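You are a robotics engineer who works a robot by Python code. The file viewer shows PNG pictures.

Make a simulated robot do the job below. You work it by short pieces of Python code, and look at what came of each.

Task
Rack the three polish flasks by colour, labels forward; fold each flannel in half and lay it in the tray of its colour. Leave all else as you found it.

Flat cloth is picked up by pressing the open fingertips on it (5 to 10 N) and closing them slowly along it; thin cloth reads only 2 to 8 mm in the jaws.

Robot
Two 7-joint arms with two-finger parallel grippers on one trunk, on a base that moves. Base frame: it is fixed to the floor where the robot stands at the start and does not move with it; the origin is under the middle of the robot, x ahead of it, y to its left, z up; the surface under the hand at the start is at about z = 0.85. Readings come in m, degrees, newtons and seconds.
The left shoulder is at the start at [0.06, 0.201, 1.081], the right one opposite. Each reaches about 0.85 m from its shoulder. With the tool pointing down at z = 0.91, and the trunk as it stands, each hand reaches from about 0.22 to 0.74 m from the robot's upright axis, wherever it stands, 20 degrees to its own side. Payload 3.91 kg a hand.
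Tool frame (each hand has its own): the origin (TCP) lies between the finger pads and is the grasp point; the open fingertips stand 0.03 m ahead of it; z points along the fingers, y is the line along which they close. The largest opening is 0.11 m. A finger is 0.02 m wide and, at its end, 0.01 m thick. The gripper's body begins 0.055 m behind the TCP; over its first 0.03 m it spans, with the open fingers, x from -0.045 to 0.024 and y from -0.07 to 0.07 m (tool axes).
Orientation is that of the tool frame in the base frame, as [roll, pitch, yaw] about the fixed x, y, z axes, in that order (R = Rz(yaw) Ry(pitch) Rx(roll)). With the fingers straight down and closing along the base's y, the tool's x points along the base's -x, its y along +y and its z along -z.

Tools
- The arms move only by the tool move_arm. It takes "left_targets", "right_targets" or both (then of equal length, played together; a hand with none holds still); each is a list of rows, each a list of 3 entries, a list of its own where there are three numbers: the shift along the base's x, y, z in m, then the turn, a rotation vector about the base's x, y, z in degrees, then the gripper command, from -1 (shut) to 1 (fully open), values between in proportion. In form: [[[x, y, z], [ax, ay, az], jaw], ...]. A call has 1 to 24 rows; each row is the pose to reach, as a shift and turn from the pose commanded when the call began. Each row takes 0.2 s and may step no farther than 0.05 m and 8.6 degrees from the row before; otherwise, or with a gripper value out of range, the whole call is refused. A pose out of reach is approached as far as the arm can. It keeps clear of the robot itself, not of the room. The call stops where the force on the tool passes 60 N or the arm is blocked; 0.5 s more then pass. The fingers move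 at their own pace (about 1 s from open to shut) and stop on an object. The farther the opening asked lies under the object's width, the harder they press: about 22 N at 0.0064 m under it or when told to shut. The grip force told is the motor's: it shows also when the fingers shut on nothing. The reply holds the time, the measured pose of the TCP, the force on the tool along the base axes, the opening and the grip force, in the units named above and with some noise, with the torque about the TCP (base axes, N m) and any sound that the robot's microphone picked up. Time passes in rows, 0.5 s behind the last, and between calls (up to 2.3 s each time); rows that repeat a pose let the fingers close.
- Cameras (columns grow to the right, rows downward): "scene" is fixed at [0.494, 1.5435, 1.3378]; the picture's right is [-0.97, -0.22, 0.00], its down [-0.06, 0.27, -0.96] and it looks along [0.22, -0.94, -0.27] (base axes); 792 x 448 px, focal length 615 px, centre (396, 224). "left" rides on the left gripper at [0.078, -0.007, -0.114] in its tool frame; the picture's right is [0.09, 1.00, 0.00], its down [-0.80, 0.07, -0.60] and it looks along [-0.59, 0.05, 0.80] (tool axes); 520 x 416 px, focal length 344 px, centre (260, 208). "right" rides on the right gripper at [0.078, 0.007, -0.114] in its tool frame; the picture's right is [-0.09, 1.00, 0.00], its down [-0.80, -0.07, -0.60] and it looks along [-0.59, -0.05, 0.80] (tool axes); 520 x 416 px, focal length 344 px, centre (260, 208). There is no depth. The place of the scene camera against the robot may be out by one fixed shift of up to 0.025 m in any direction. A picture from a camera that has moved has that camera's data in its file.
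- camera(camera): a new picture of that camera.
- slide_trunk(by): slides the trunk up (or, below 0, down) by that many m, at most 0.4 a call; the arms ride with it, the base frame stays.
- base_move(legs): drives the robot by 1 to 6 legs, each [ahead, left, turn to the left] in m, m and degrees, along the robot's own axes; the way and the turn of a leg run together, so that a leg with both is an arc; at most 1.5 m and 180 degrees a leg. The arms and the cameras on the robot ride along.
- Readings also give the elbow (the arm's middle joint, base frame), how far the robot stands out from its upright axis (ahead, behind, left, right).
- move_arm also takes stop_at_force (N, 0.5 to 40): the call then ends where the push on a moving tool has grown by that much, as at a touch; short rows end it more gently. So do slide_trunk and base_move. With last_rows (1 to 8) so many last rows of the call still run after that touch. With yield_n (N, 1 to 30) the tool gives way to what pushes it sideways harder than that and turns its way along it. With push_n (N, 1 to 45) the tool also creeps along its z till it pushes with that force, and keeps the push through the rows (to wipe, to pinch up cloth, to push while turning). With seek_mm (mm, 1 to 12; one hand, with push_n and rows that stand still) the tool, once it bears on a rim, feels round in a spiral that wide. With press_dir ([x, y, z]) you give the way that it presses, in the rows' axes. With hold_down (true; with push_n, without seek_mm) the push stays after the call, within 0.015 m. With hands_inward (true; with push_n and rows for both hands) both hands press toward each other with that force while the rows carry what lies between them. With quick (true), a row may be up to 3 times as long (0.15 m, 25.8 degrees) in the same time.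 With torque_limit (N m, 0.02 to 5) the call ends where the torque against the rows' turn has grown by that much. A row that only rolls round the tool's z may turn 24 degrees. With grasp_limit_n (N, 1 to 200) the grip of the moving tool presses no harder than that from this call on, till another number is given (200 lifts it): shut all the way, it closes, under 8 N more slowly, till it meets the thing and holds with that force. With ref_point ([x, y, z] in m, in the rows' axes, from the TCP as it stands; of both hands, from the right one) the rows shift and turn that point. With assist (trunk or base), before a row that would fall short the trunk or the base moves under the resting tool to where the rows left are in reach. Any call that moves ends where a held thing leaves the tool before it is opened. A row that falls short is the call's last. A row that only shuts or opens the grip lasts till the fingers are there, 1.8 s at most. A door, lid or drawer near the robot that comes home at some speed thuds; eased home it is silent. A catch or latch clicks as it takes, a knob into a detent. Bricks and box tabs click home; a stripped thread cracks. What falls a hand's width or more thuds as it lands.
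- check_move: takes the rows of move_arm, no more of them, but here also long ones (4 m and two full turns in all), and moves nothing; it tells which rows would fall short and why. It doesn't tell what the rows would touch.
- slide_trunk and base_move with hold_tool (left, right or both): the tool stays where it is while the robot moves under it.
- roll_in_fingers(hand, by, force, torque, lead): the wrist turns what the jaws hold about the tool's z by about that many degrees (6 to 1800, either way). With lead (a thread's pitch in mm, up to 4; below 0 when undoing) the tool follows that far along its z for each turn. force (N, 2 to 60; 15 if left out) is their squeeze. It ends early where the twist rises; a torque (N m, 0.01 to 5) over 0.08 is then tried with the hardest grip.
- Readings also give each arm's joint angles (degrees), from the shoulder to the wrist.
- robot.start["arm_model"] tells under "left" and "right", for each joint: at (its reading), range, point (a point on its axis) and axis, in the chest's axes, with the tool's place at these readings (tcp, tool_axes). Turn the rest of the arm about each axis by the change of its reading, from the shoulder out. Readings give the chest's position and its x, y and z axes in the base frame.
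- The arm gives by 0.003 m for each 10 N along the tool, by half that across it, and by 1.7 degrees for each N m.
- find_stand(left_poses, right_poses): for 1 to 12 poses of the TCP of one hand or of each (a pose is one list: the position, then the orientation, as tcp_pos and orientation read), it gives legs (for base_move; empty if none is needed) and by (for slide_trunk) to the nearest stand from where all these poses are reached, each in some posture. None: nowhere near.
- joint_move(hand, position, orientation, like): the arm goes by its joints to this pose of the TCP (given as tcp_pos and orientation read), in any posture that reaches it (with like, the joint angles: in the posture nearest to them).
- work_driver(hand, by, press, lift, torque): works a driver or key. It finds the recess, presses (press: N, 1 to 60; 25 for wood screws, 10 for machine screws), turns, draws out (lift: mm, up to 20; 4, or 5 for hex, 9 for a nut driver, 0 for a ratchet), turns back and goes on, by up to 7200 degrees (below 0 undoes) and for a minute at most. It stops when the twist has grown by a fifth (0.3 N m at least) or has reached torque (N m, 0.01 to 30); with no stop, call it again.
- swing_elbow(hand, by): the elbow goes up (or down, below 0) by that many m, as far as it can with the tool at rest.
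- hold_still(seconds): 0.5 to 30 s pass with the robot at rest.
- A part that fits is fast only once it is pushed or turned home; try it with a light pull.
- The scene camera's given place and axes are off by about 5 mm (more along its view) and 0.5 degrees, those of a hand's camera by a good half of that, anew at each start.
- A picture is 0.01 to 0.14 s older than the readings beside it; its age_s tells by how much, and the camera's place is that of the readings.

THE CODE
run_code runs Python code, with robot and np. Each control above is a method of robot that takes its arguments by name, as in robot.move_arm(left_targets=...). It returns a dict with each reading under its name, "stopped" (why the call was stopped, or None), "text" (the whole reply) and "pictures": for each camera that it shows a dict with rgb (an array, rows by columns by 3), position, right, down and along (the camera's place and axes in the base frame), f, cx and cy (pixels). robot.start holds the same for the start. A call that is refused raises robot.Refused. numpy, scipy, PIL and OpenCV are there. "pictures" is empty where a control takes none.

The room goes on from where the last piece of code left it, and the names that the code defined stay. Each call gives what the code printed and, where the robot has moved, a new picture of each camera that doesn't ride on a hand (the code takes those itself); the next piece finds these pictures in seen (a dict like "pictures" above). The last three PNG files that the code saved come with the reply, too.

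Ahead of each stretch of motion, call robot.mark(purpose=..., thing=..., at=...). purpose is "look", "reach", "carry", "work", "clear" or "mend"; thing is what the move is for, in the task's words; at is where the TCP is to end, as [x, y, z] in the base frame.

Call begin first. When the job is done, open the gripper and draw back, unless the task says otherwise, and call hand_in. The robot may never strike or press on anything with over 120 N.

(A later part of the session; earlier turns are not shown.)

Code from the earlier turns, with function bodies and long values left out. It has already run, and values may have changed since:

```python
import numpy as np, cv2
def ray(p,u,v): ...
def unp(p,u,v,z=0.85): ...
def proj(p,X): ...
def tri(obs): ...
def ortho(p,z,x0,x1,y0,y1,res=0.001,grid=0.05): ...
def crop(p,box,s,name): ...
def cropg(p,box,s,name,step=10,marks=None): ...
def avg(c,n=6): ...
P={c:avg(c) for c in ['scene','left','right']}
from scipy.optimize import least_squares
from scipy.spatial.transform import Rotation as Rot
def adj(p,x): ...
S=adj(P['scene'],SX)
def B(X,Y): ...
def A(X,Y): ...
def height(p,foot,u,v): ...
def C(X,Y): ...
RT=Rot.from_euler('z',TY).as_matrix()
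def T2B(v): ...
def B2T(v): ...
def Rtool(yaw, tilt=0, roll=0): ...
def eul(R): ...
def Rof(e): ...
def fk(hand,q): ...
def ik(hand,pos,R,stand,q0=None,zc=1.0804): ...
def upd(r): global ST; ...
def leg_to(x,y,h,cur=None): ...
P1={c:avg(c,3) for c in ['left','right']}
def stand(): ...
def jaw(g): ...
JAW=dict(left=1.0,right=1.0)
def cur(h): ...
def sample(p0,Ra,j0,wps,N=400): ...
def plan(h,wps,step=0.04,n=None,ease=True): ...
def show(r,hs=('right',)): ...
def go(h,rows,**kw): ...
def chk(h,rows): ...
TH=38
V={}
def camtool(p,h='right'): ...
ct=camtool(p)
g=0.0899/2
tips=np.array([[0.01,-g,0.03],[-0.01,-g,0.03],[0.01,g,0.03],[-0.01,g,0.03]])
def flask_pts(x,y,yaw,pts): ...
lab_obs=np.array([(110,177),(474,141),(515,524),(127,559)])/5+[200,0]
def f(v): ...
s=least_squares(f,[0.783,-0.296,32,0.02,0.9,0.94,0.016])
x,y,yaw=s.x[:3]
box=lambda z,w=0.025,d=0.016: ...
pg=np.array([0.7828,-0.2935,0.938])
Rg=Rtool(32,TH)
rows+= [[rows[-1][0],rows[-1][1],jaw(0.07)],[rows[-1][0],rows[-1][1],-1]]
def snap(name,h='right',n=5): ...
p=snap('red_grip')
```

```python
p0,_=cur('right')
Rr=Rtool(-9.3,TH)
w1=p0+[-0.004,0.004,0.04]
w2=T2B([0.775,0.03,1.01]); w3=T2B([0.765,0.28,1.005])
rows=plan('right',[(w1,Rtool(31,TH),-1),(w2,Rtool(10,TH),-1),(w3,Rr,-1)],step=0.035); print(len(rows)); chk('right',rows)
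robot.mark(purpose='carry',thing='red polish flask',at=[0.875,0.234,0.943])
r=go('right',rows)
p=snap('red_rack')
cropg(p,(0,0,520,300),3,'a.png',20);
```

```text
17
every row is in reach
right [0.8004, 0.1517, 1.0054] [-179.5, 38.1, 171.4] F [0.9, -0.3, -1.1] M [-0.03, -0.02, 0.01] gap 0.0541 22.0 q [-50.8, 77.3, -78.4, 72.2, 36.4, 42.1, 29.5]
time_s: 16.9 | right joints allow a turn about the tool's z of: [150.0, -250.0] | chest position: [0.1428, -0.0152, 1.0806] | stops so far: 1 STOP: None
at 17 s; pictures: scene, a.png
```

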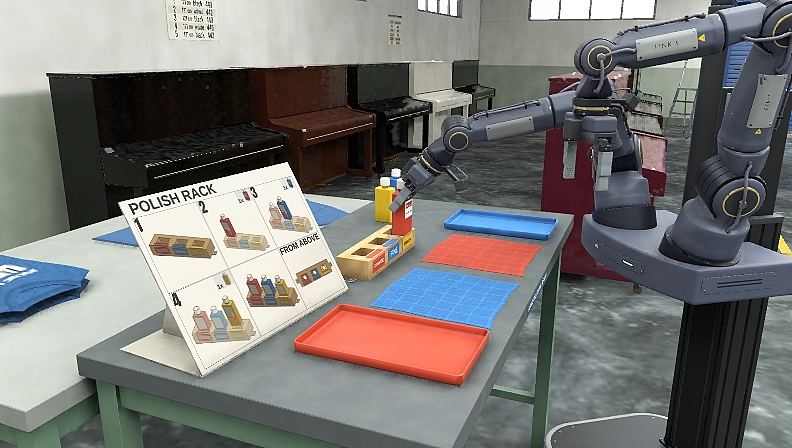

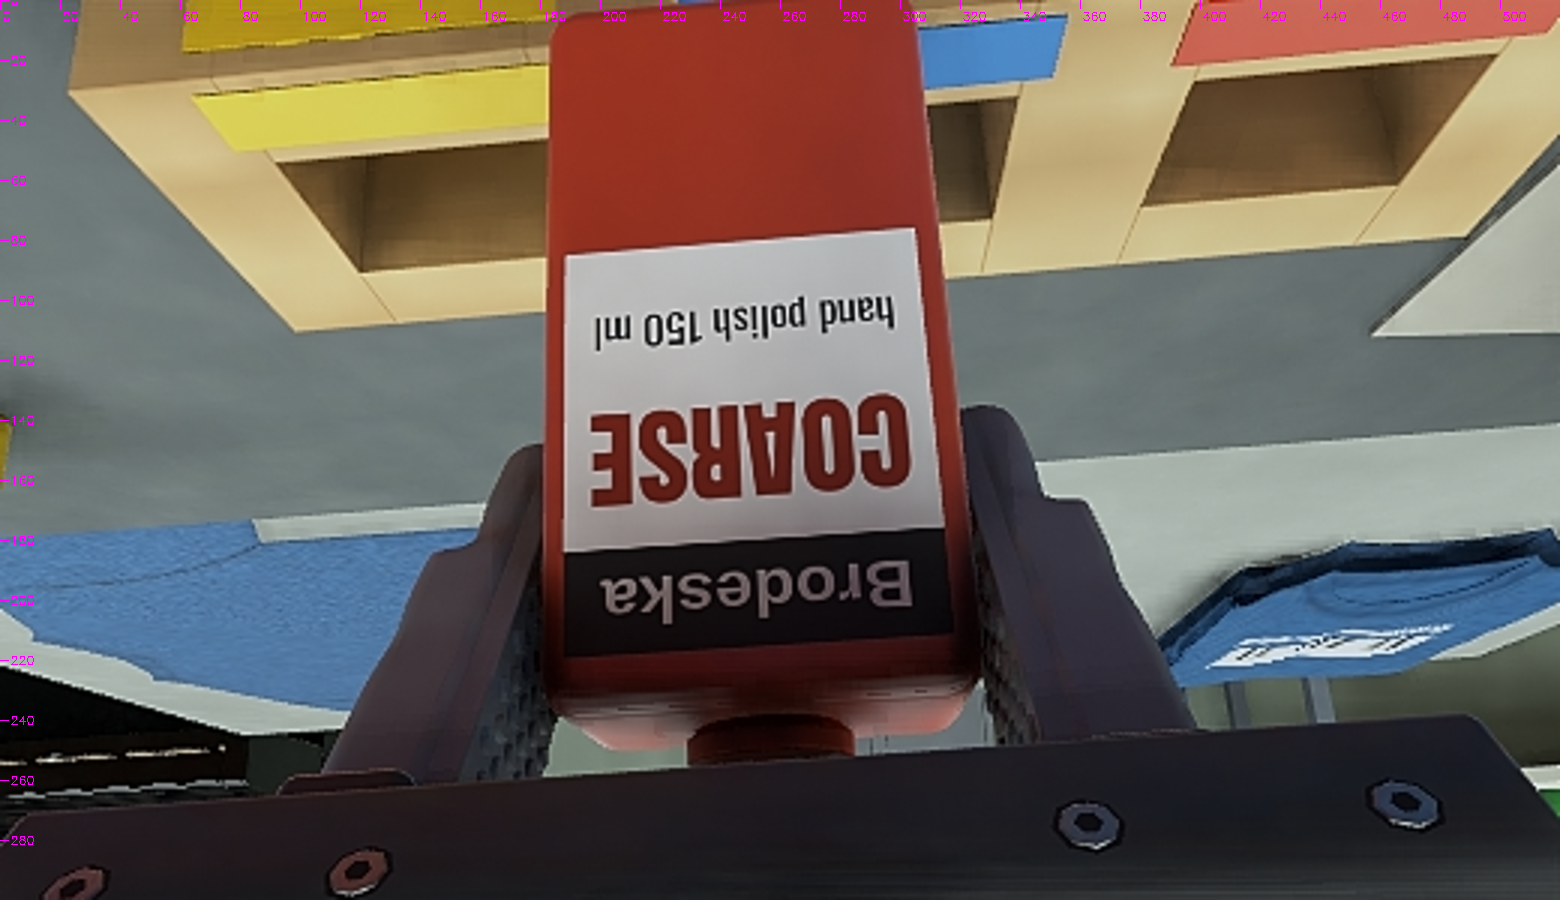

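```python
cropg(p,(10,0,210,120),7,'a.png',10)
cropg(p,(290,0,520,120),7,'b.png',10)
cropg(p,(170,0,340,260),5,'c.png',10);
```

```text
at 17 s; pictures: a.png, b.png, c.png
```

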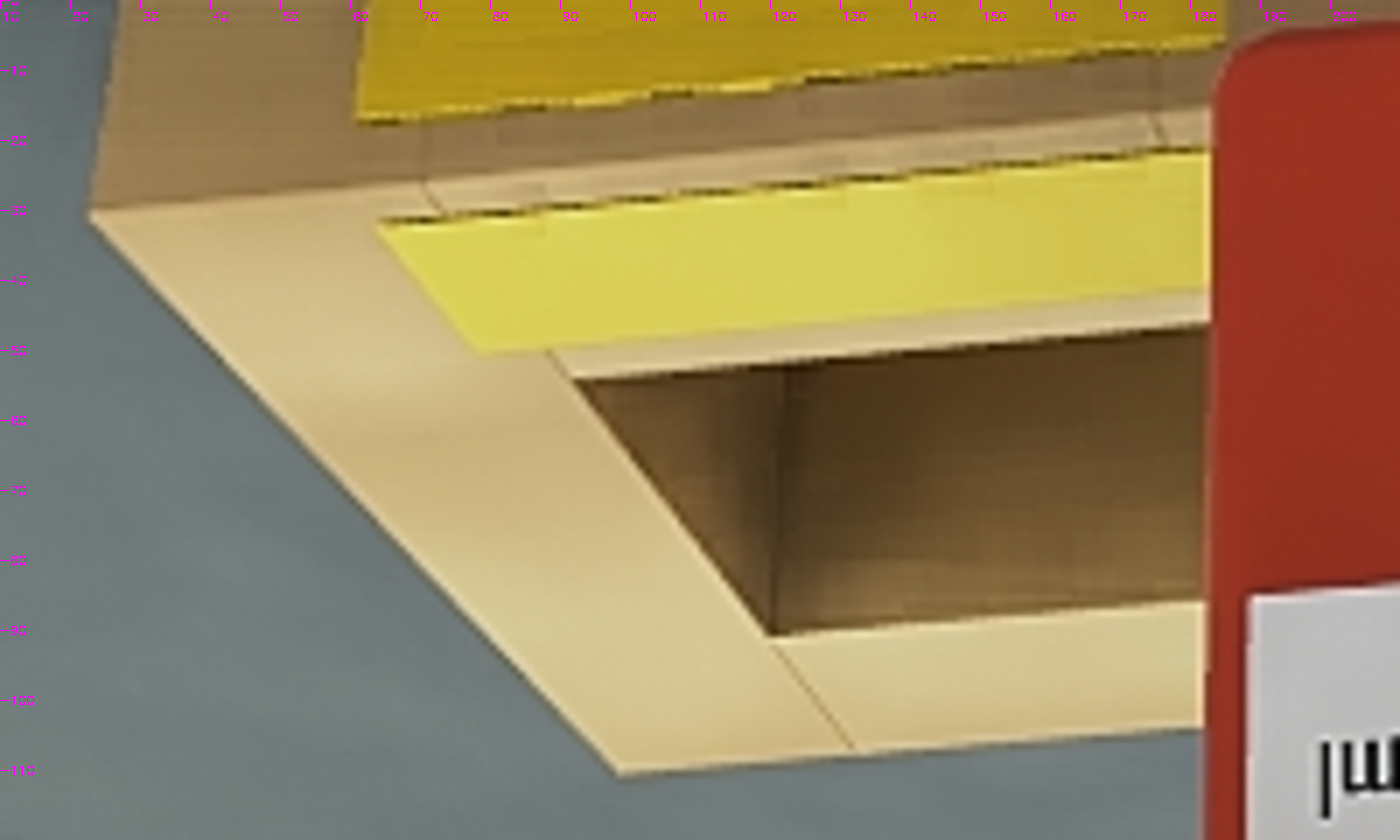

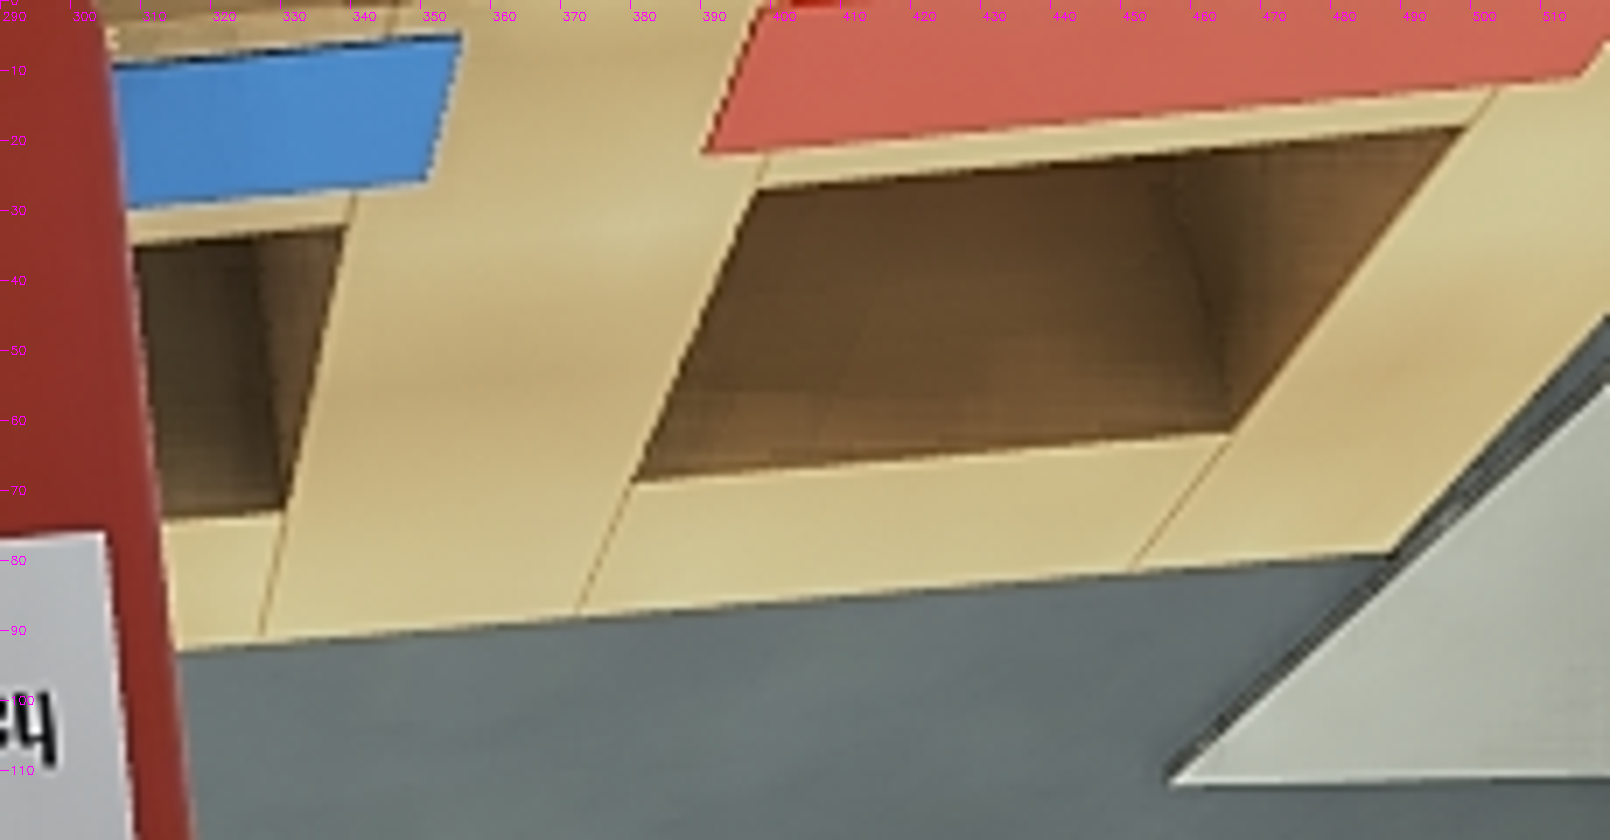

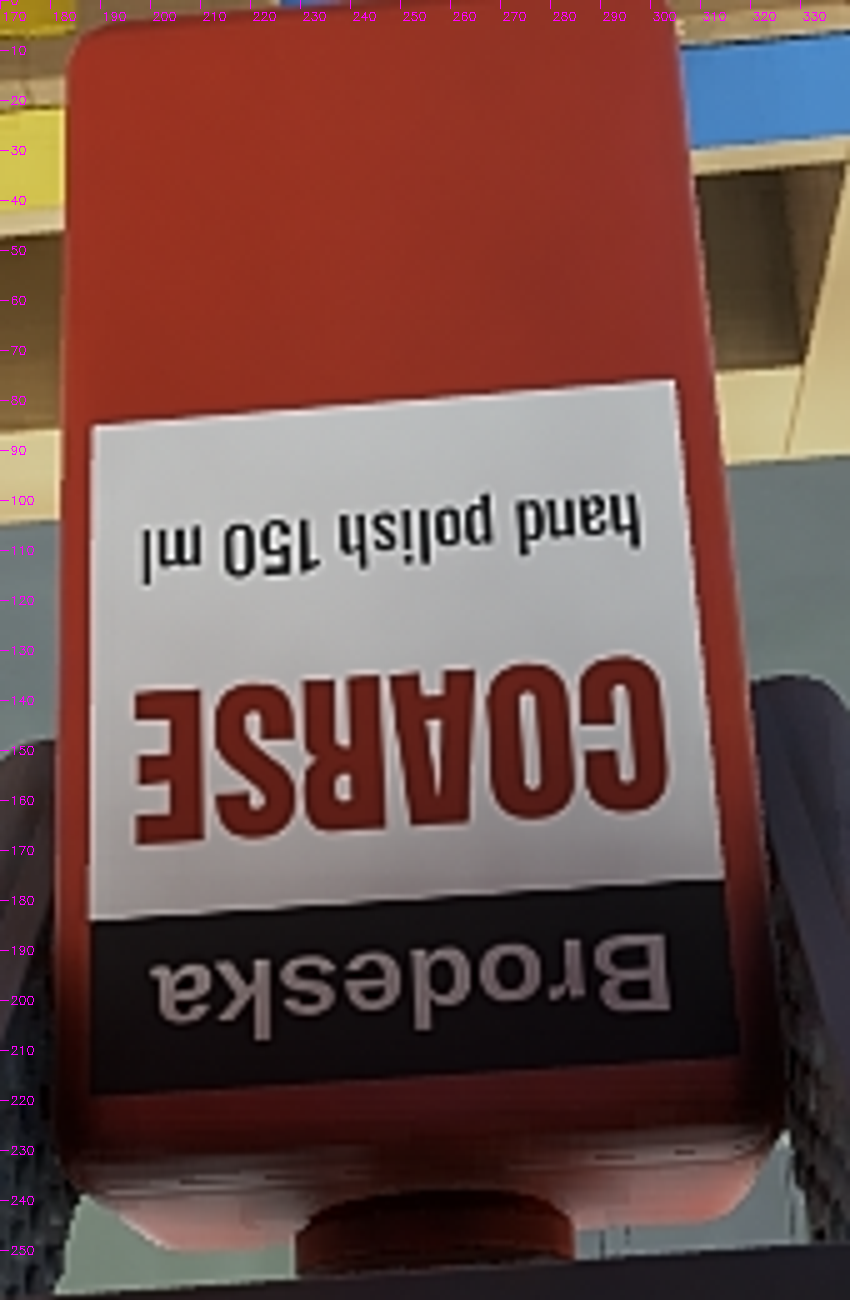

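```python
def cadj(p,x):
    M=np.array([p['right'],p['down'],p['along']]).T
    M2=M@Rot.from_rotvec(x[3:6]).as_matrix()
    q=dict(p); q['position']=np.array(p['position'])+M@x[:3]; q['right'],q['down'],q['along']=M2.T
    return q
VW={'scene':(P['scene'],'S'),'r0':(P['right'],'R'),'r1':(P1['right'],'R'),'l0':(P['left'],'L'),'l1':(P1['left'],'L'),
    'red_pre':(V['red_pre'],'R'),'red_grip':(V['red_grip'],'R'),'red_rack':(V['red_rack'],'R')}
OBS=[]
def ob(view,d,f,s=0.4):
    for n,q in d.items(): OBS.append((view,n,np.array(f(*q),float),s))
ob('red_rack',dict(tFR=(89,213),tBR=(617,776),yFR=(572,380),yBR=(766,637)),lambda X,Y:(10+X/7,Y/7))
ob('red_rack',dict(bFL=(346,225),bBL=(285,510),rFR=(757,190),rBR=(631,484),rFL=(1467,126),rBL=(1233,432),tBL=(1393,551)),lambda X,Y:(290+X/7,Y/7))
ob('red_pre',dict(uFR=(762,134),uBR=(170,382),tFR=(858,459),tBR=(228,681),yFR=(750,571),yFL=(897,653),yBL=(625,732),yBR=(474,662),bBR=(722,768),bBL=(842,827),rBR=(922,857),tBL=(942,957)),lambda X,Y:(410+X/9,90+Y/9),0.5)
ob('red_grip',dict(uBR=(1383,520),tBR=(1413,645)),lambda X,Y:(X/3,Y/3),0.7)
ob('scene',dict(uFL=(545,888),uFR=(1193,378),tFL=(540,610),tBL=(85,545),tFR=(1193,147),tBR=(800,92),rBL=(290,512),rFL=(495,533),rFR=(635,438),rBR=(440,415),bBL=(530,357),bFL=(720,378),bFR=(838,298),bBR=(660,272),yBL=(738,218),yFL=(915,238),yFR=(1022,167),yBR=(852,145)),B,0.7)
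ob('r1',dict(uFR=(1094,346),cRFR=(961,212),cRFL=(1246,352),cRNL=(1499,86)),lambda X,Y:((X-780)/1.5,Y/1.5),1.0)
ob('l1',dict(cRNL=(147,97),cBNR=(215,139),cBNL=(443,314),cRFL=(22,305)),lambda X,Y:(X/1.5,Y/1.5),1.0)
ob('l0',dict(cRNR=(37,91.5),cRNL=(249.5,144),cBNR=(290,150.5),cBNL=(461,192)),lambda X,Y:(X,Y),0.8)
ob('r0',dict(cRNR=(390,103.5)),lambda X,Y:(X,Y),0.8)
ob('scene',dict(cRNR=(543.1,246.1),cRNL=(523.1,276.9),cRFL=(420,261.3),cRFR=(452.9,234),cBNR=(520.3,284),cBNL=(491.1,330),cBFR=(414.3,267.9),cBFL=(369.5,305)),lambda X,Y:(X,Y),0.7)
ob('red_pre',{'f_red0_a':(110,177),'f_red0_b':(474,141),'f_red0_c':(515,524),'f_red0_d':(127,559),'f_red0_k':(347,860)},lambda X,Y:(200+X/5,Y/5),0.4)
ob('scene',{'f_red0_k':(1042,186),'f_yel0_k':(282,245),'f_blu0_k':(435,127)},A,0.6)
ob('red_pre',{'f_yel0_k':(873,688),'f_blu0_k':(482,668),'f_blu0_a':(390,413),'f_blu0_b':(486,368),'f_yel0_c':(881,581),'f_yel0_d':(793,612)},lambda X,Y:(X/3,Y/3),0.7)
ob('red_grip',{'f_red1_a':(566,257),'f_red1_b':(914,229),'f_red1_c':(954,634),'f_red1_d':(565,660),'f_blu0_a':(249,591),'f_blu0_b':(365,547)},lambda X,Y:(X/3,Y/3),0.5)
PAR=dict(camS=np.zeros(6),camR=np.zeros(6),camL=np.zeros(6),zt=np.array([0.85]),
  rack=np.array([0.86,0.146,-9.3,0.046,-0.041,0.04,0.29,0.058,0.036,0.09]),
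  lab=np.array([0.023,0.045,0.099,0.0165,0.133]),
  f_red0=np.array([0.783,-0.294,32.]),f_red1=np.array([0.783,-0.294,32.]),f_blu0=np.array([0.927,-0.33,61.]),f_yel0=np.array([0.927,-0.187,76.]),
  cRNR=np.array([0.466,-0.043]),cRNL=np.array([0.509,0.2]),cRFL=np.array([0.756,0.15]),cRFR=np.array([0.711,-0.095]),
  cBNR=np.array([0.514,0.25]),cBNL=np.array([0.557,0.496]),cBFR=np.array([0.76,0.2]),cBFL=np.array([0.803,0.436]))
GRIPS=[('f_red1','red_grip')]
def point(n,Q):
    zt=Q['zt'][0]
    if n[0]=='c': return np.r_[Q[n],zt+0.002]
    if n[0]=='f':
        x,y,yaw=Q[n[:-2]][:3]; w,z0,z1,d,k=Q['lab']; z=zt+(Q[n[:-2]][3] if len(Q[n[:-2]])>3 else 0)
        l=dict(a=[-d,-w,z0],b=[-d,w,z0],c=[-d,w,z1],d=[-d,-w,z1],k=[0,0,k])[n[-1]]
        return flask_pts(x,y,yaw,l)+[0,0,z]
    x,y,yaw,h,xf,xb,L,pw,pd,pi=Q['rack']; sy=1 if n[2]=='L' else -1
    if n[0] in 'tu': l=[xf if n[1]=='F' else xb,sy*L/2,zt+(h if n[0]=='t' else 0)]
    else: l=[(-pd if n[1]=='F' else pd)/2,dict(r=pi,b=0,y=-pi)[n[0]]+sy*pw/2,zt+h]
    return flask_pts(x,y,yaw,l)
def cam(v,Q=None):
    Q=PAR if Q is None else Q
    p,c=VW[v]; q=cadj(p,Q['cam'+c])
    return cadj(q,Q['v_'+v]) if 'v_'+v in Q else q
def solve(verbose=True):
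    for v in VW:
        if v!='scene' and 'v_'+v not in PAR: PAR['v_'+v]=np.zeros(6)
    ks=list(PAR); sz=np.cumsum([0]+[len(PAR[k]) for k in ks])
    un=lambda x:{k:x[sz[i]:sz[i+1]] for i,k in enumerate(ks)}
    def f(x):
        Q=un(x); C={v:cam(v,Q) for v in VW}; pts={n:point(n,Q) for n in set(o[1] for o in OBS)}
        r=[(proj(C[v],pts[n])-uv)/s for v,n,uv,s in OBS]
        r+=[Q['camS']/np.r_[[0.015]*3,[np.radians(.4)]*3]]+[Q[c]/np.r_[[0.003]*3,[np.radians(.3)]*3] for c in ['camR','camL']]
        r+=[Q[k]/np.r_[[0.0004]*3,[np.radians(.07)]*3] for k in ks if k.startswith('v_')]
        r+=[(Q['zt']-0.85)/0.003]
        for fl,v in GRIPS:
            t,R=VW[v][0]['tool']; x,y,yaw=Q[fl][:3]
            r+=[[(np.array([x,y,t[2]])-t)@R[:,1]/0.0004,(yaw-np.degrees(np.arctan2(-R[0,1],R[1,1])))/0.4]]
        return np.concatenate([np.ravel(a) for a in r])
    s=least_squares(f,np.concatenate([PAR[k] for k in ks]),x_scale='jac',loss='soft_l1',f_scale=2)
    PAR.update(un(s.x)); sd=un(np.sqrt(np.diag(np.linalg.pinv(s.jac.T@s.jac,rcond=1e-15))))
    if verbose:
        for k in ks:
            if not k.startswith('v_'): print(k,PAR[k],'+-',sd[k])
        res=s.fun[:2*len(OBS)].reshape(-1,2); print('rms',res.std(),[(o[0],o[1],e.round(1)) for o,e in zip(OBS,res) if np.abs(e).max()>2])
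solve()
print(V['red_grip']['tool'][0], B2T(point('tFL',PAR)))
```

```text
camS [-0.0037 -0.0114 -0.0124 -0.0029 -0.0007 -0.0095] +- [0.0051 0.004  0.0053 0.0025 0.0032 0.0029]
camR [0.0024 0.0002 0.0002 0.0028 0.0027 0.0048] +- [0.0007 0.0016 0.0016 0.002  0.002  0.0013]
camL [ 0.0018 -0.0011 -0.0009  0.0006  0.0007  0.0042] +- [0.002  0.0023 0.0018 0.0042 0.0036 0.0032]
zt [0.85] +- [0.0016]
rack [ 0.8567  0.1668 -9.324   0.0479 -0.0399  0.04    0.2913  0.0569  0.0366  0.0904] +- [0.0014 0.0007 0.1284 0.0005 0.0003 0.0003 0.001  0.0003 0.0002 0.0003]
lab [0.023  0.0431 0.0982 0.0192 0.131 ] +- [0.0002 0.0009 0.0007 0.0009 0.0007]
f_red0 [ 0.7848 -0.291  31.6145] +- [0.0015 0.001  0.4552]
f_red1 [ 0.785  -0.2918 31.529 ] +- [0.0015 0.001  0.3874]
f_blu0 [ 0.9302 -0.3261 61.3739] +- [0.002  0.0011 0.6163]
f_yel0 [ 0.9287 -0.1811 74.1184] +- [0.0019 0.0015 1.9237]
cRNR [ 0.4623 -0.0424] +- [0.0014 0.0012]
cRNL [0.5074 0.2021] +- [0.0015 0.0011]
cRFL [0.7549 0.1543] +- [0.0016 0.0014]
cRFR [ 0.71   -0.0899] +- [0.0015 0.0015]
cBNR [0.5118 0.254 ] +- [0.0016 0.0013]
cBNL [0.5558 0.4977] +- [0.002  0.0021]
cBFR [0.7597 0.2076] +- [0.0023 0.005 ]
cBFL [0.8041 0.4441] +- [0.0024 0.0039]
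rms 0.5583653733156247 []
[ 0.7823 -0.2935  0.9367] [0.7787 0.4487 0.8979]
at 17 s; pictures: none, as the robot has not moved
```

```python
def pocket(c):
    x,y,yaw,h,xf,xb,L,pw,pd,pi=PAR['rack']
    return flask_pts(x,y,yaw,[0,dict(red=pi,blue=0,yellow=-pi)[c],0])
YR=PAR['rack'][2]; fw=np.array([np.cos(np.radians(YR)),np.sin(np.radians(YR)),0]); lf=np.array([-fw[1],fw[0],0])
tgt=pocket('red')-0.0018*fw; tgt[2]=0.993; print(tgt)
Rr=Rtool(YR,37.9)
p0,_=cur('right')
rows=plan('right',[(tgt*0.6+p0*0.4+[0,0,0.006],Rr,-1),(tgt,Rr,-1)],step=0.025); print(len(rows)); chk('right',rows)
robot.mark(purpose='carry',thing='red polish flask',at=[tgt[0],tgt[1],0.943])
r=go('right',rows)
p=snap('red_hover'); VW['red_hover']=(p,'R')
def rack_marks(c):
    return [proj(c,np.array([point(a+b,PAR) for b in ['FL','FR','BR','BL']])) for a in 'trby']
cropg(cam('red_hover'),(0,0,520,200),3,'a.png',20,marks=rack_marks(cam('red_hover')))
def err(h,tp,R):
    t,Rc=cur(h); print('pos err (fw,lf,z) mm',np.round([(t-tp)@fw*1000,(t-tp)@lf*1000,(t-tp)[2]*1000],1),'rot err deg',np.round(RT.T@Rot.from_matrix(Rc@R.T).as_rotvec(degrees=True),2))
err('right',tgt,Rr); print(camtool(p)['position'])
```

```text
[0.8696 0.2563 0.993 ]
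8
every row is in reach
right [0.871, 0.2553, 0.9946] [179.7, 37.9, 170.3] F [0.5, -0.2, -1.7] M [0.0, 0.02, -0.01] gap 0.0541 22.3 q [-25.8, 88.6, -82.7, 14.5, 34.0, 68.0, 52.0]
time_s: 19.4 | right joints allow a turn about the tool's z of: [120.0, -220.0] | chest position: [0.1431, -0.0151, 1.0801] | stops so far: 1 STOP: None
pos err (fw,lf,z) mm [ 1.5 -0.8  1.6] rot err deg [ 0.24 -0.   -0.19]
[ 0.0792  0.0084 -0.1127]
at 19 s; pictures: scene, a.png
```

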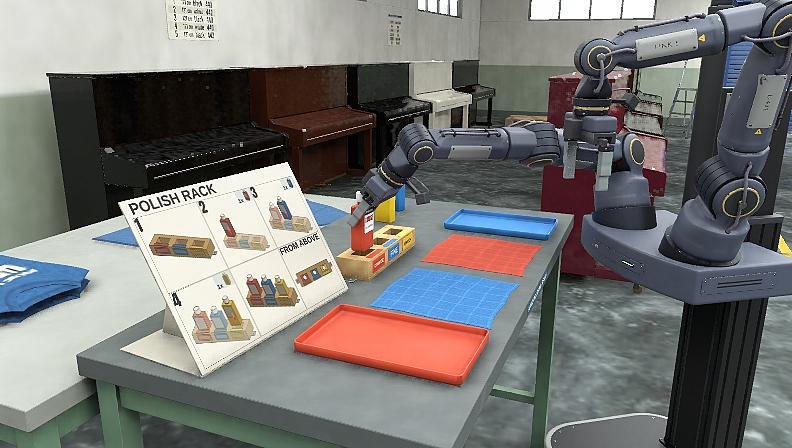

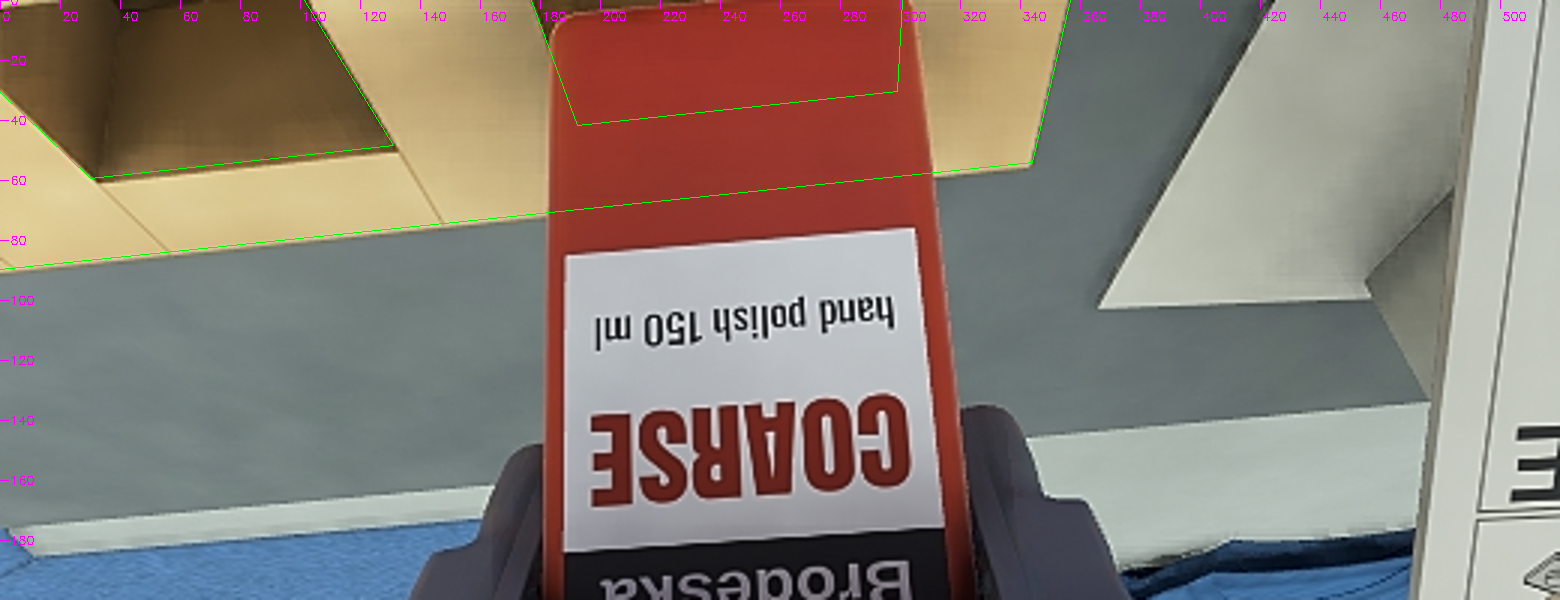

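```python
ps=[robot.camera(camera='right')['pictures']['right'] for _ in range(8)]
print(np.array([q['position'] for q in ps])); print(np.array([q['along'] for q in ps]).std(0))
for k in ['red_pre','red_grip','red_rack','red_hover']:
    q=V[k]; t,R=q['tool']; print(k,R.T@(q['position']-t),R.T@q['right'],R.T@q['along'])
for h in ['left','right']:
    q=P[h]; t=np.array(robot.start[h+'_tcp_pos']); R=Rof(robot.start[h+'_orientation']); print(h,R.T@(q['position']-t),R.T@q['right'],R.T@q['along'])
cropg(V['red_hover'],(0,0,200,100),7,'a.png',10)
cropg(V['red_hover'],(160,0,380,100),7,'b.png',10);
```

```text
[[0.7425 0.2852 1.0349]
 [0.7425 0.2852 1.0349]
 [0.7425 0.2852 1.0349]
 [0.7425 0.2852 1.0349]
 [0.7425 0.2852 1.0349]
 [0.7425 0.2852 1.0349]
 [0.7425 0.2852 1.0349]
 [0.7425 0.2852 1.0349]]
[0. 0. 0.]
red_pre [ 0.0791  0.0069 -0.1149] [-0.0887  0.9961  0.0029] [-0.591  -0.055   0.8048]
red_grip [ 0.0799  0.0068 -0.1142] [-0.0888  0.9961  0.0028] [-0.5938 -0.0552  0.8027]
red_rack [ 0.0783  0.0072 -0.1151] [-0.0883  0.996   0.002 ] [-0.5919 -0.0542  0.8043]
red_hover [ 0.0792  0.0084 -0.1127] [-0.0893  0.996   0.0023] [-0.5934 -0.055   0.8031]
left [ 0.0765 -0.008  -0.1141] [0.0879 0.9961 0.0007] [-0.5918  0.0516  0.8044]
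right [ 0.0783  0.0069 -0.1134] [-0.0879  0.9961  0.0004] [-0.5906 -0.0525  0.8052]
at 19 s; pictures: a.png, b.png
```

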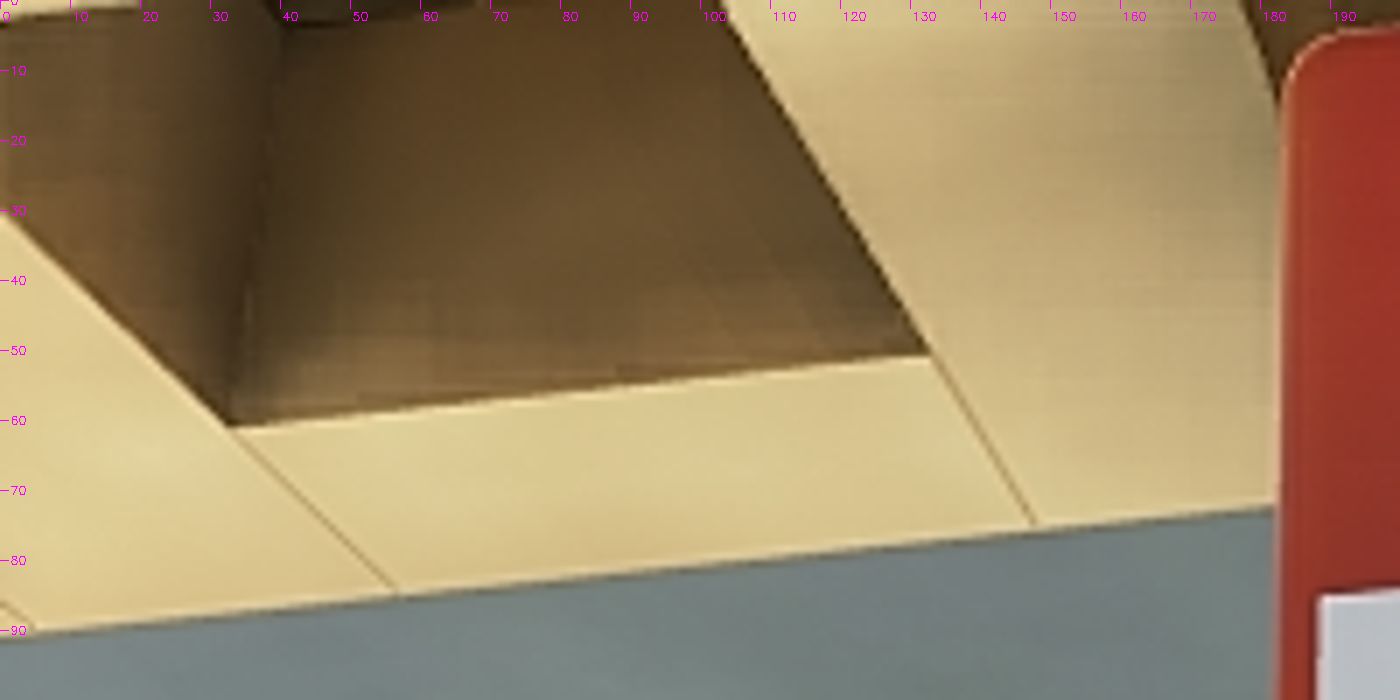

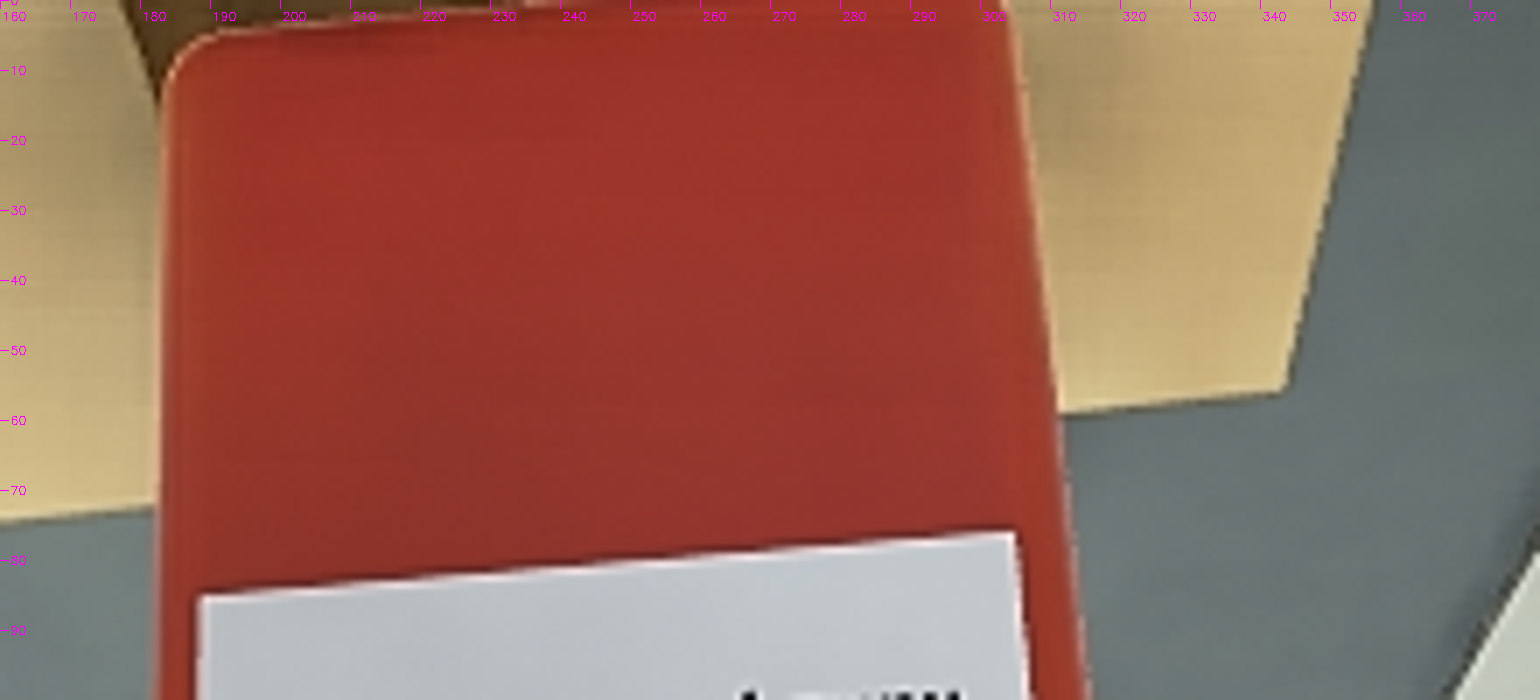

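```python
def Mcam(p): 
    M=np.array([p['right'],p['down'],p['along']]).T; u,_,vt=np.linalg.svd(M); return u@vt
MOUNT={}
def setmount(h,views):
    Rs=[];ts=[]
    for q,(t,R) in views: Rs.append(R.T@Mcam(q)); ts.append(R.T@(q['position']-t))
    MOUNT[h]=(np.mean(ts,0),Rot.from_matrix(np.array(Rs)).mean().as_matrix())
setmount('right',[(V[k],V[k]['tool']) for k in V]+[(P['right'],(np.array(robot.start['right_tcp_pos']),Rof(robot.start['right_orientation'])))])
MOUNT['right']=(np.array([0.0784,0.007,-0.114]),MOUNT['right'][1])
def toolof(p,h):
    tm,Rm=MOUNT[h]; R=Mcam(p)@Rm.T; return p['position']-R@tm,R
for k in V: V[k]['tool_read']=V[k].get('tool_read',V[k]['tool']); V[k]['tool']=toolof(V[k],'right')
ob('red_hover',dict(bBR=(228,428),bBL=(932,354)),lambda X,Y:(X/7,Y/7))
ob('red_hover',dict(tBL=(1286,390)),lambda X,Y:(160+X/7,Y/7))
solve()
def held(fl,vg,vn,dd=0.0178):
    # flask pose seen in view vg (on the table), carried to view vn
    cg,cn=cam(vg),cam(vn); x,y,yaw=PAR[fl][:3]; zt=PAR['zt'][0]
    pts=flask_pts(x,y,yaw,[[dd-PAR['lab'][3],0,zt],[dd-PAR['lab'][3],0,zt+0.1],[dd-PAR['lab'][3]+0.1,0,zt]])
    R=Mcam(cn)@Mcam(cg).T
    return (pts-cg['position'])@R.T+cn['position']
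def report(fl,vg,vn,c):
    h=held(fl,vg,vn); pk=pocket(c); d=h[0]-pk; up=h[1]-h[0]; f_=h[2]-h[0]
    print('bottom off (fw,lf) mm',round(d@fw*1000,1),round(d@lf*1000,1),'z',round(h[0][2],4),'lean fw,lf deg',np.degrees(up@fw/0.1).round(2),np.degrees(up@lf/0.1).round(2),'yaw err',round(np.degrees(np.arctan2(f_[1],f_[0]))-PAR['rack'][2],2))
    return h
h=report('f_red1','red_grip','red_hover','red'); print(V['red_hover']['tool'][0],eul(V['red_hover']['tool'][1]))
```

```text
camS [-0.0062 -0.0119 -0.0142 -0.0032  0.0006 -0.0096] +- [0.005  0.0039 0.0051 0.0025 0.0031 0.0029]
camR [ 0.0024  0.0002 -0.0002  0.0029  0.0009  0.0051] +- [0.0007 0.0016 0.0015 0.002  0.0017 0.0012]
camL [ 0.0016 -0.001  -0.0011  0.0004  0.0003  0.0048] +- [0.002  0.0022 0.0018 0.0042 0.0036 0.0032]
zt [0.8499] +- [0.0016]
rack [ 0.8575  0.1664 -9.4354  0.0479 -0.0401  0.0401  0.2918  0.057   0.0368  0.0906] +- [0.0013 0.0007 0.1112 0.0005 0.0003 0.0003 0.0008 0.0002 0.0002 0.0003]
lab [0.023  0.0431 0.0983 0.0192 0.1311] +- [0.0002 0.0009 0.0007 0.0009 0.0007]
f_red0 [ 0.7848 -0.2915 31.5347] +- [0.0015 0.001  0.4502]
f_red1 [ 0.785  -0.2922 31.4628] +- [0.0015 0.001  0.3921]
f_blu0 [ 0.9303 -0.3268 61.2613] +- [0.0019 0.001  0.6126]
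f_yel0 [ 0.9289 -0.1817 73.9727] +- [0.0019 0.0015 1.9286]
cRNR [ 0.4622 -0.0429] +- [0.0014 0.0012]
cRNL [0.5077 0.2018] +- [0.0015 0.0011]
cRFL [0.7554 0.1538] +- [0.0016 0.0014]
cRFR [ 0.7102 -0.0907] +- [0.0015 0.0015]
cBNR [0.512  0.2537] +- [0.0016 0.0013]
cBNL [0.5564 0.4977] +- [0.002  0.0021]
cBFR [0.7603 0.2075] +- [0.0023 0.005 ]
cBFL [0.805  0.4442] +- [0.0024 0.0039]
rms 0.5629704660715895 []
bottom off (fw,lf) mm 1.4 1.2 z 0.9066 lean fw,lf deg -0.02 -0.33 yaw err -0.62
[0.8715 0.2566 0.9933] [179.688   37.9897 170.251 ]
at 19 s; pictures: none, as the robot has not moved
```

```python
def insert_rows(fl,vg,vn,c,zfloor=0.856,extra=0.003,bias=(0,0)):
    h=held(fl,vg,vn); t,R=V[vn]['tool']; up=(h[1]-h[0])/0.1; f_=h[2]-h[0]
    rv=np.cross(up,[0,0,1])+np.array([0,0,np.radians(PAR['rack'][2])-np.arctan2(f_[1],f_[0])])
    bot=t+Rot.from_rotvec(rv).apply(h[0]-t); d=pocket(c)-bot+bias[0]*fw+bias[1]*lf
    depth=bot[2]-zfloor+extra
    zs=[-0.002,-0.005]+list(np.linspace(-0.009,-depth,int(np.ceil((depth-0.009)/0.005))+1))
    print('shift',d[:2],'turn',np.degrees(rv),'depth',depth)
    return [[[float(d[0]),float(d[1]),float(z)],np.degrees(rv).tolist(),-1] for z in zs]
rows=insert_rows('f_red1','red_grip','red_hover','red')
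r=go('right',rows,stop_at_force=5)
p=snap('red_in'); p['tool']=toolof(p,'right'); VW['red_in']=(p,'R')
report('f_red1','red_grip','red_in','red')
cropg(cam('red_in'),(0,0,520,300),3,'a.png',20,marks=rack_marks(cam('red_in')));
```

```text
shift [-0.0014 -0.0005] turn [-0.3218  0.0773  0.6209] depth 0.0535758124722272
right [0.869, 0.2553, 0.9452] [180.0, 38.1, 171.0] F [1.3, 2.1, 1.6] M [0.01, -0.09, -0.1] gap 0.054 21.7 q [-28.2, 91.9, -81.0, 22.4, 33.6, 60.5, 51.5]
time_s: 22.5 | right joints allow a turn about the tool's z of: [120.0, -230.0] | chest position: [0.1429, -0.0152, 1.0806] | stops so far: 1 | stopped in row 12 (right hand): the force on the tool changed by as much as was asked; the commanded pose now lies on the row's line, as far along as the tool got STOP: stopped in row 12 (right hand): the force on the tool changed by as much as was asked; the commanded pose now lies on the row's line, as far along as the tool got
bottom off (fw,lf) mm -1.8 -0.6 z 0.8584 lean fw,lf deg -0.12 -0.13 yaw err 0.15
at 23 s; pictures: scene, a.png
```

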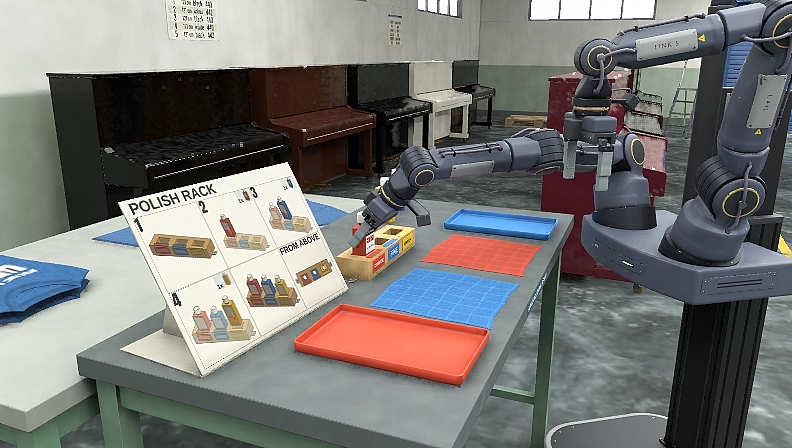

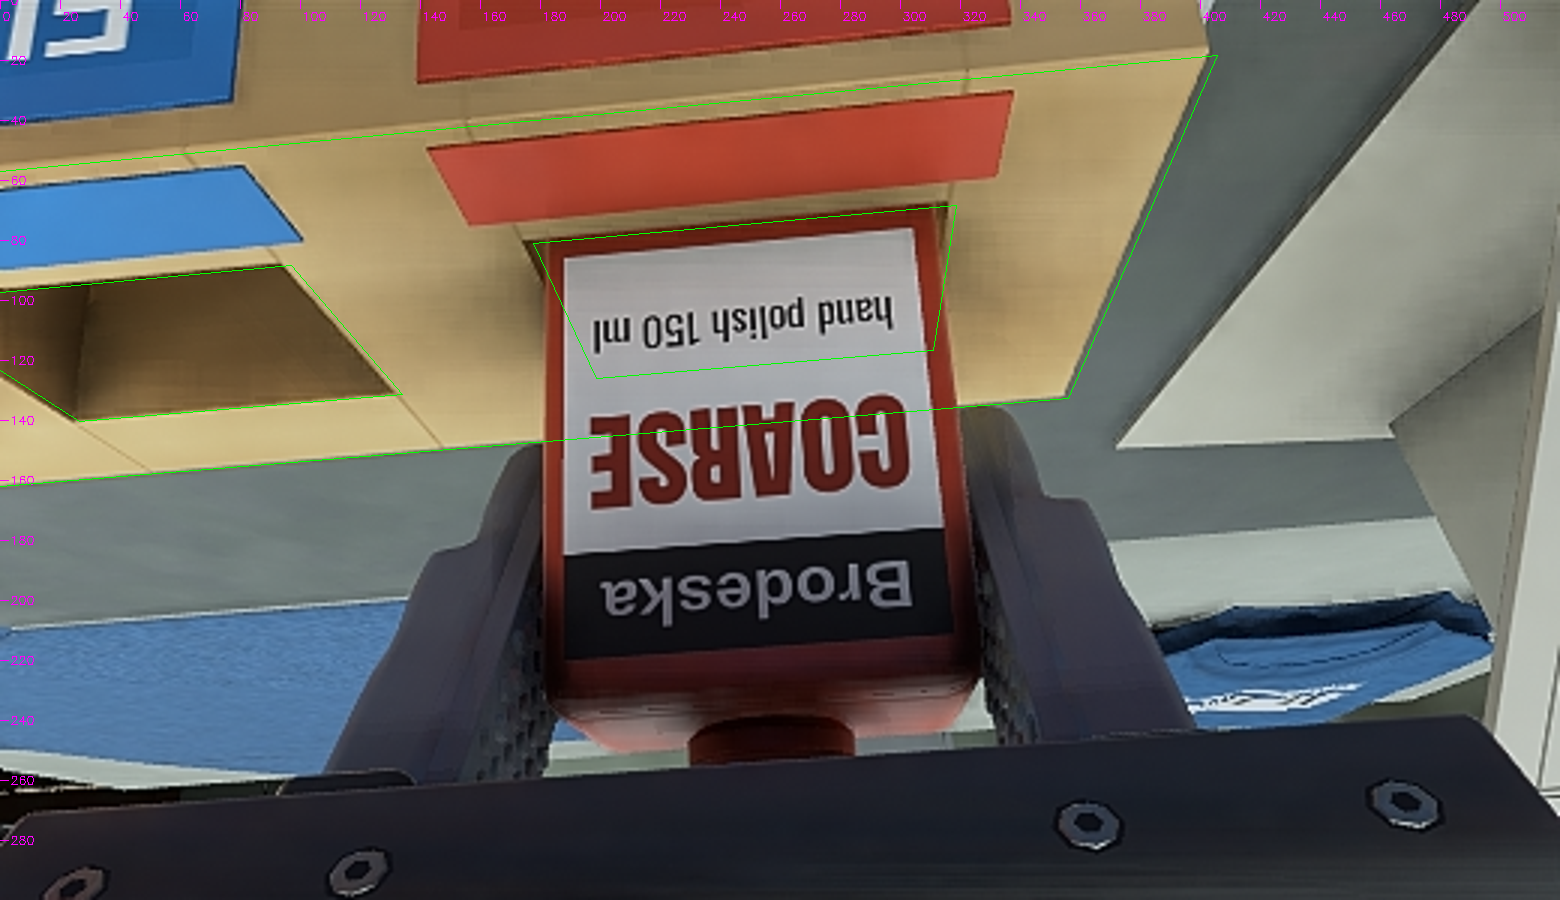

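```python
t,R=cur('right')
bx,by,byaw=PAR['f_blu0']; Rb=Rtool(byaw,TH); pb=np.array([bx,by,0.938])
preb=pb-Rb[:,2]*0.095+Rb[:,1]*0.018
JAW['right']=jaw(0.074)
back=t-R[:,2]*0.085
r1=[[[0,0,0],[0,0,0],jaw(0.074)]]+plan('right',[(t-R[:,2]*0.04,R,jaw(0.074)),(back,R,jaw(0.074)),(np.array([0.78,0.08,1.05]),Rtool(3,TH),jaw(0.09)),(np.array([0.81,-0.22,1.05]),Rtool(38,TH),1),(preb,Rb,1)],step=0.04)
print(len(r1)); chk('right',r1)
for lab,pp in [('pre',preb),('grasp',pb)]:
    q,e,pts=ik('right',pp,Rb,stand()); print(lab,q.round(0),e)
print(robot.check_move(right_targets=[[(preb-t).tolist(),Rot.from_matrix(Rb@R.T).as_rotvec(degrees=True).tolist(),1],[(pb-t).tolist(),Rot.from_matrix(Rb@R.T).as_rotvec(degrees=True).tolist(),1]])['text'])
print(np.round([np.array(x[0])+t for x in r1],3))
```

```text
22
every row is in reach
pre [ 54.  52.   4.  28.  22.  84. -91.] 0.000667918698838298
grasp [ 50.  65.   4.  17.  21.  81. -89.] 0.001255386039657841
every row is in reach
[[ 0.869  0.255  0.945]
 [ 0.858  0.257  0.959]
 [ 0.838  0.26   0.985]
 [ 0.814  0.262  1.016]
 [ 0.798  0.231  1.032]
 [ 0.79   0.193  1.04 ]
 [ 0.785  0.155  1.045]
 [ 0.781  0.116  1.049]
 [ 0.78   0.076  1.05 ]
 [ 0.781  0.037  1.05 ]
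 [ 0.783 -0.002  1.05 ]
 [ 0.786 -0.042  1.05 ]
 [ 0.789 -0.081  1.05 ]
 [ 0.794 -0.12   1.05 ]
 [ 0.8   -0.159  1.05 ]
 [ 0.806 -0.197  1.05 ]
 [ 0.814 -0.236  1.049]
 [ 0.827 -0.272  1.044]
 [ 0.845 -0.306  1.035]
 [ 0.865 -0.338  1.024]
 [ 0.88  -0.36   1.016]
 [ 0.886 -0.369  1.013]]
at 23 s; pictures: scene
```

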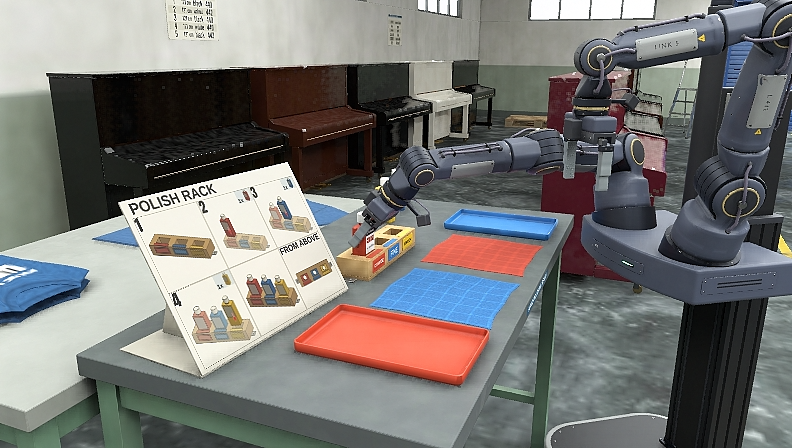

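```python
robot.mark(purpose='clear',thing='red polish flask',at=(np.array(r1[3][0])+t).tolist())
ra=r1[:4]
r=go('right',ra)
# the rest of the way, from where the first part ended
robot.mark(purpose='reach',thing='blue polish flask',at=pb.tolist())
rows=plan('right',[(np.array([0.785,0.10,1.05]),Rtool(2,TH),jaw(0.09)),(np.array([0.81,-0.22,1.05]),Rtool(38,TH),1),(preb,Rb,1)],step=0.04)
r=go('right',rows)
def snap(name,h='right',n=5):
    p=avg(h,n); p['tool_read']=cur(h); p['tool']=toolof(p,h) if h in MOUNT else cur(h); p['hand']=h; V[name]=p; VW[name]=(p,h[0].upper()); return p
p=snap('blu_pre')
def fl_marks(c,fl):
    x,y,yaw=PAR[fl][:3]
    return [proj(c,np.array([point(fl+'_'+k,PAR) for k in 'abcd'])),proj(c,point(fl+'_k',PAR))]
cropg(cam('blu_pre'),(0,0,520,300),3,'a.png',20,marks=fl_marks(cam('blu_pre'),'f_blu0')+fl_marks(cam('blu_pre'),'f_yel0'));
cropg(V['blu_pre'],(160,0,380,250),5,'b.png',10);
```

```text
right [0.8118, 0.2626, 1.0167] [-179.7, 38.1, 171.4] F [-0.6, -0.2, -0.3] M [-0.02, 0.02, 0.0] gap 0.0749 0.0 q [-42.3, 85.0, -79.9, 39.6, 32.1, 60.5, 46.9]
time_s: 25.8 | right joints allow a turn about the tool's z of: [130.0, -240.0] | chest position: [0.1424, -0.0151, 1.0807] | stops so far: 1 STOP: None
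right [0.8872, -0.3701, 1.0116] [179.9, 37.8, -118.9] F [1.1, -0.4, 0.3] M [-0.01, -0.01, -0.04] gap 0.1089 0.0 q [46.1, 52.2, -26.2, 28.9, 48.2, 87.5, -96.6]
time_s: 30.1 | right joints allow a turn about the tool's z of: [270.0, -80.0] | chest position: [0.1424, -0.0183, 1.079] | stops so far: 1 STOP: None
at 30 s; pictures: scene, a.png, b.png
```

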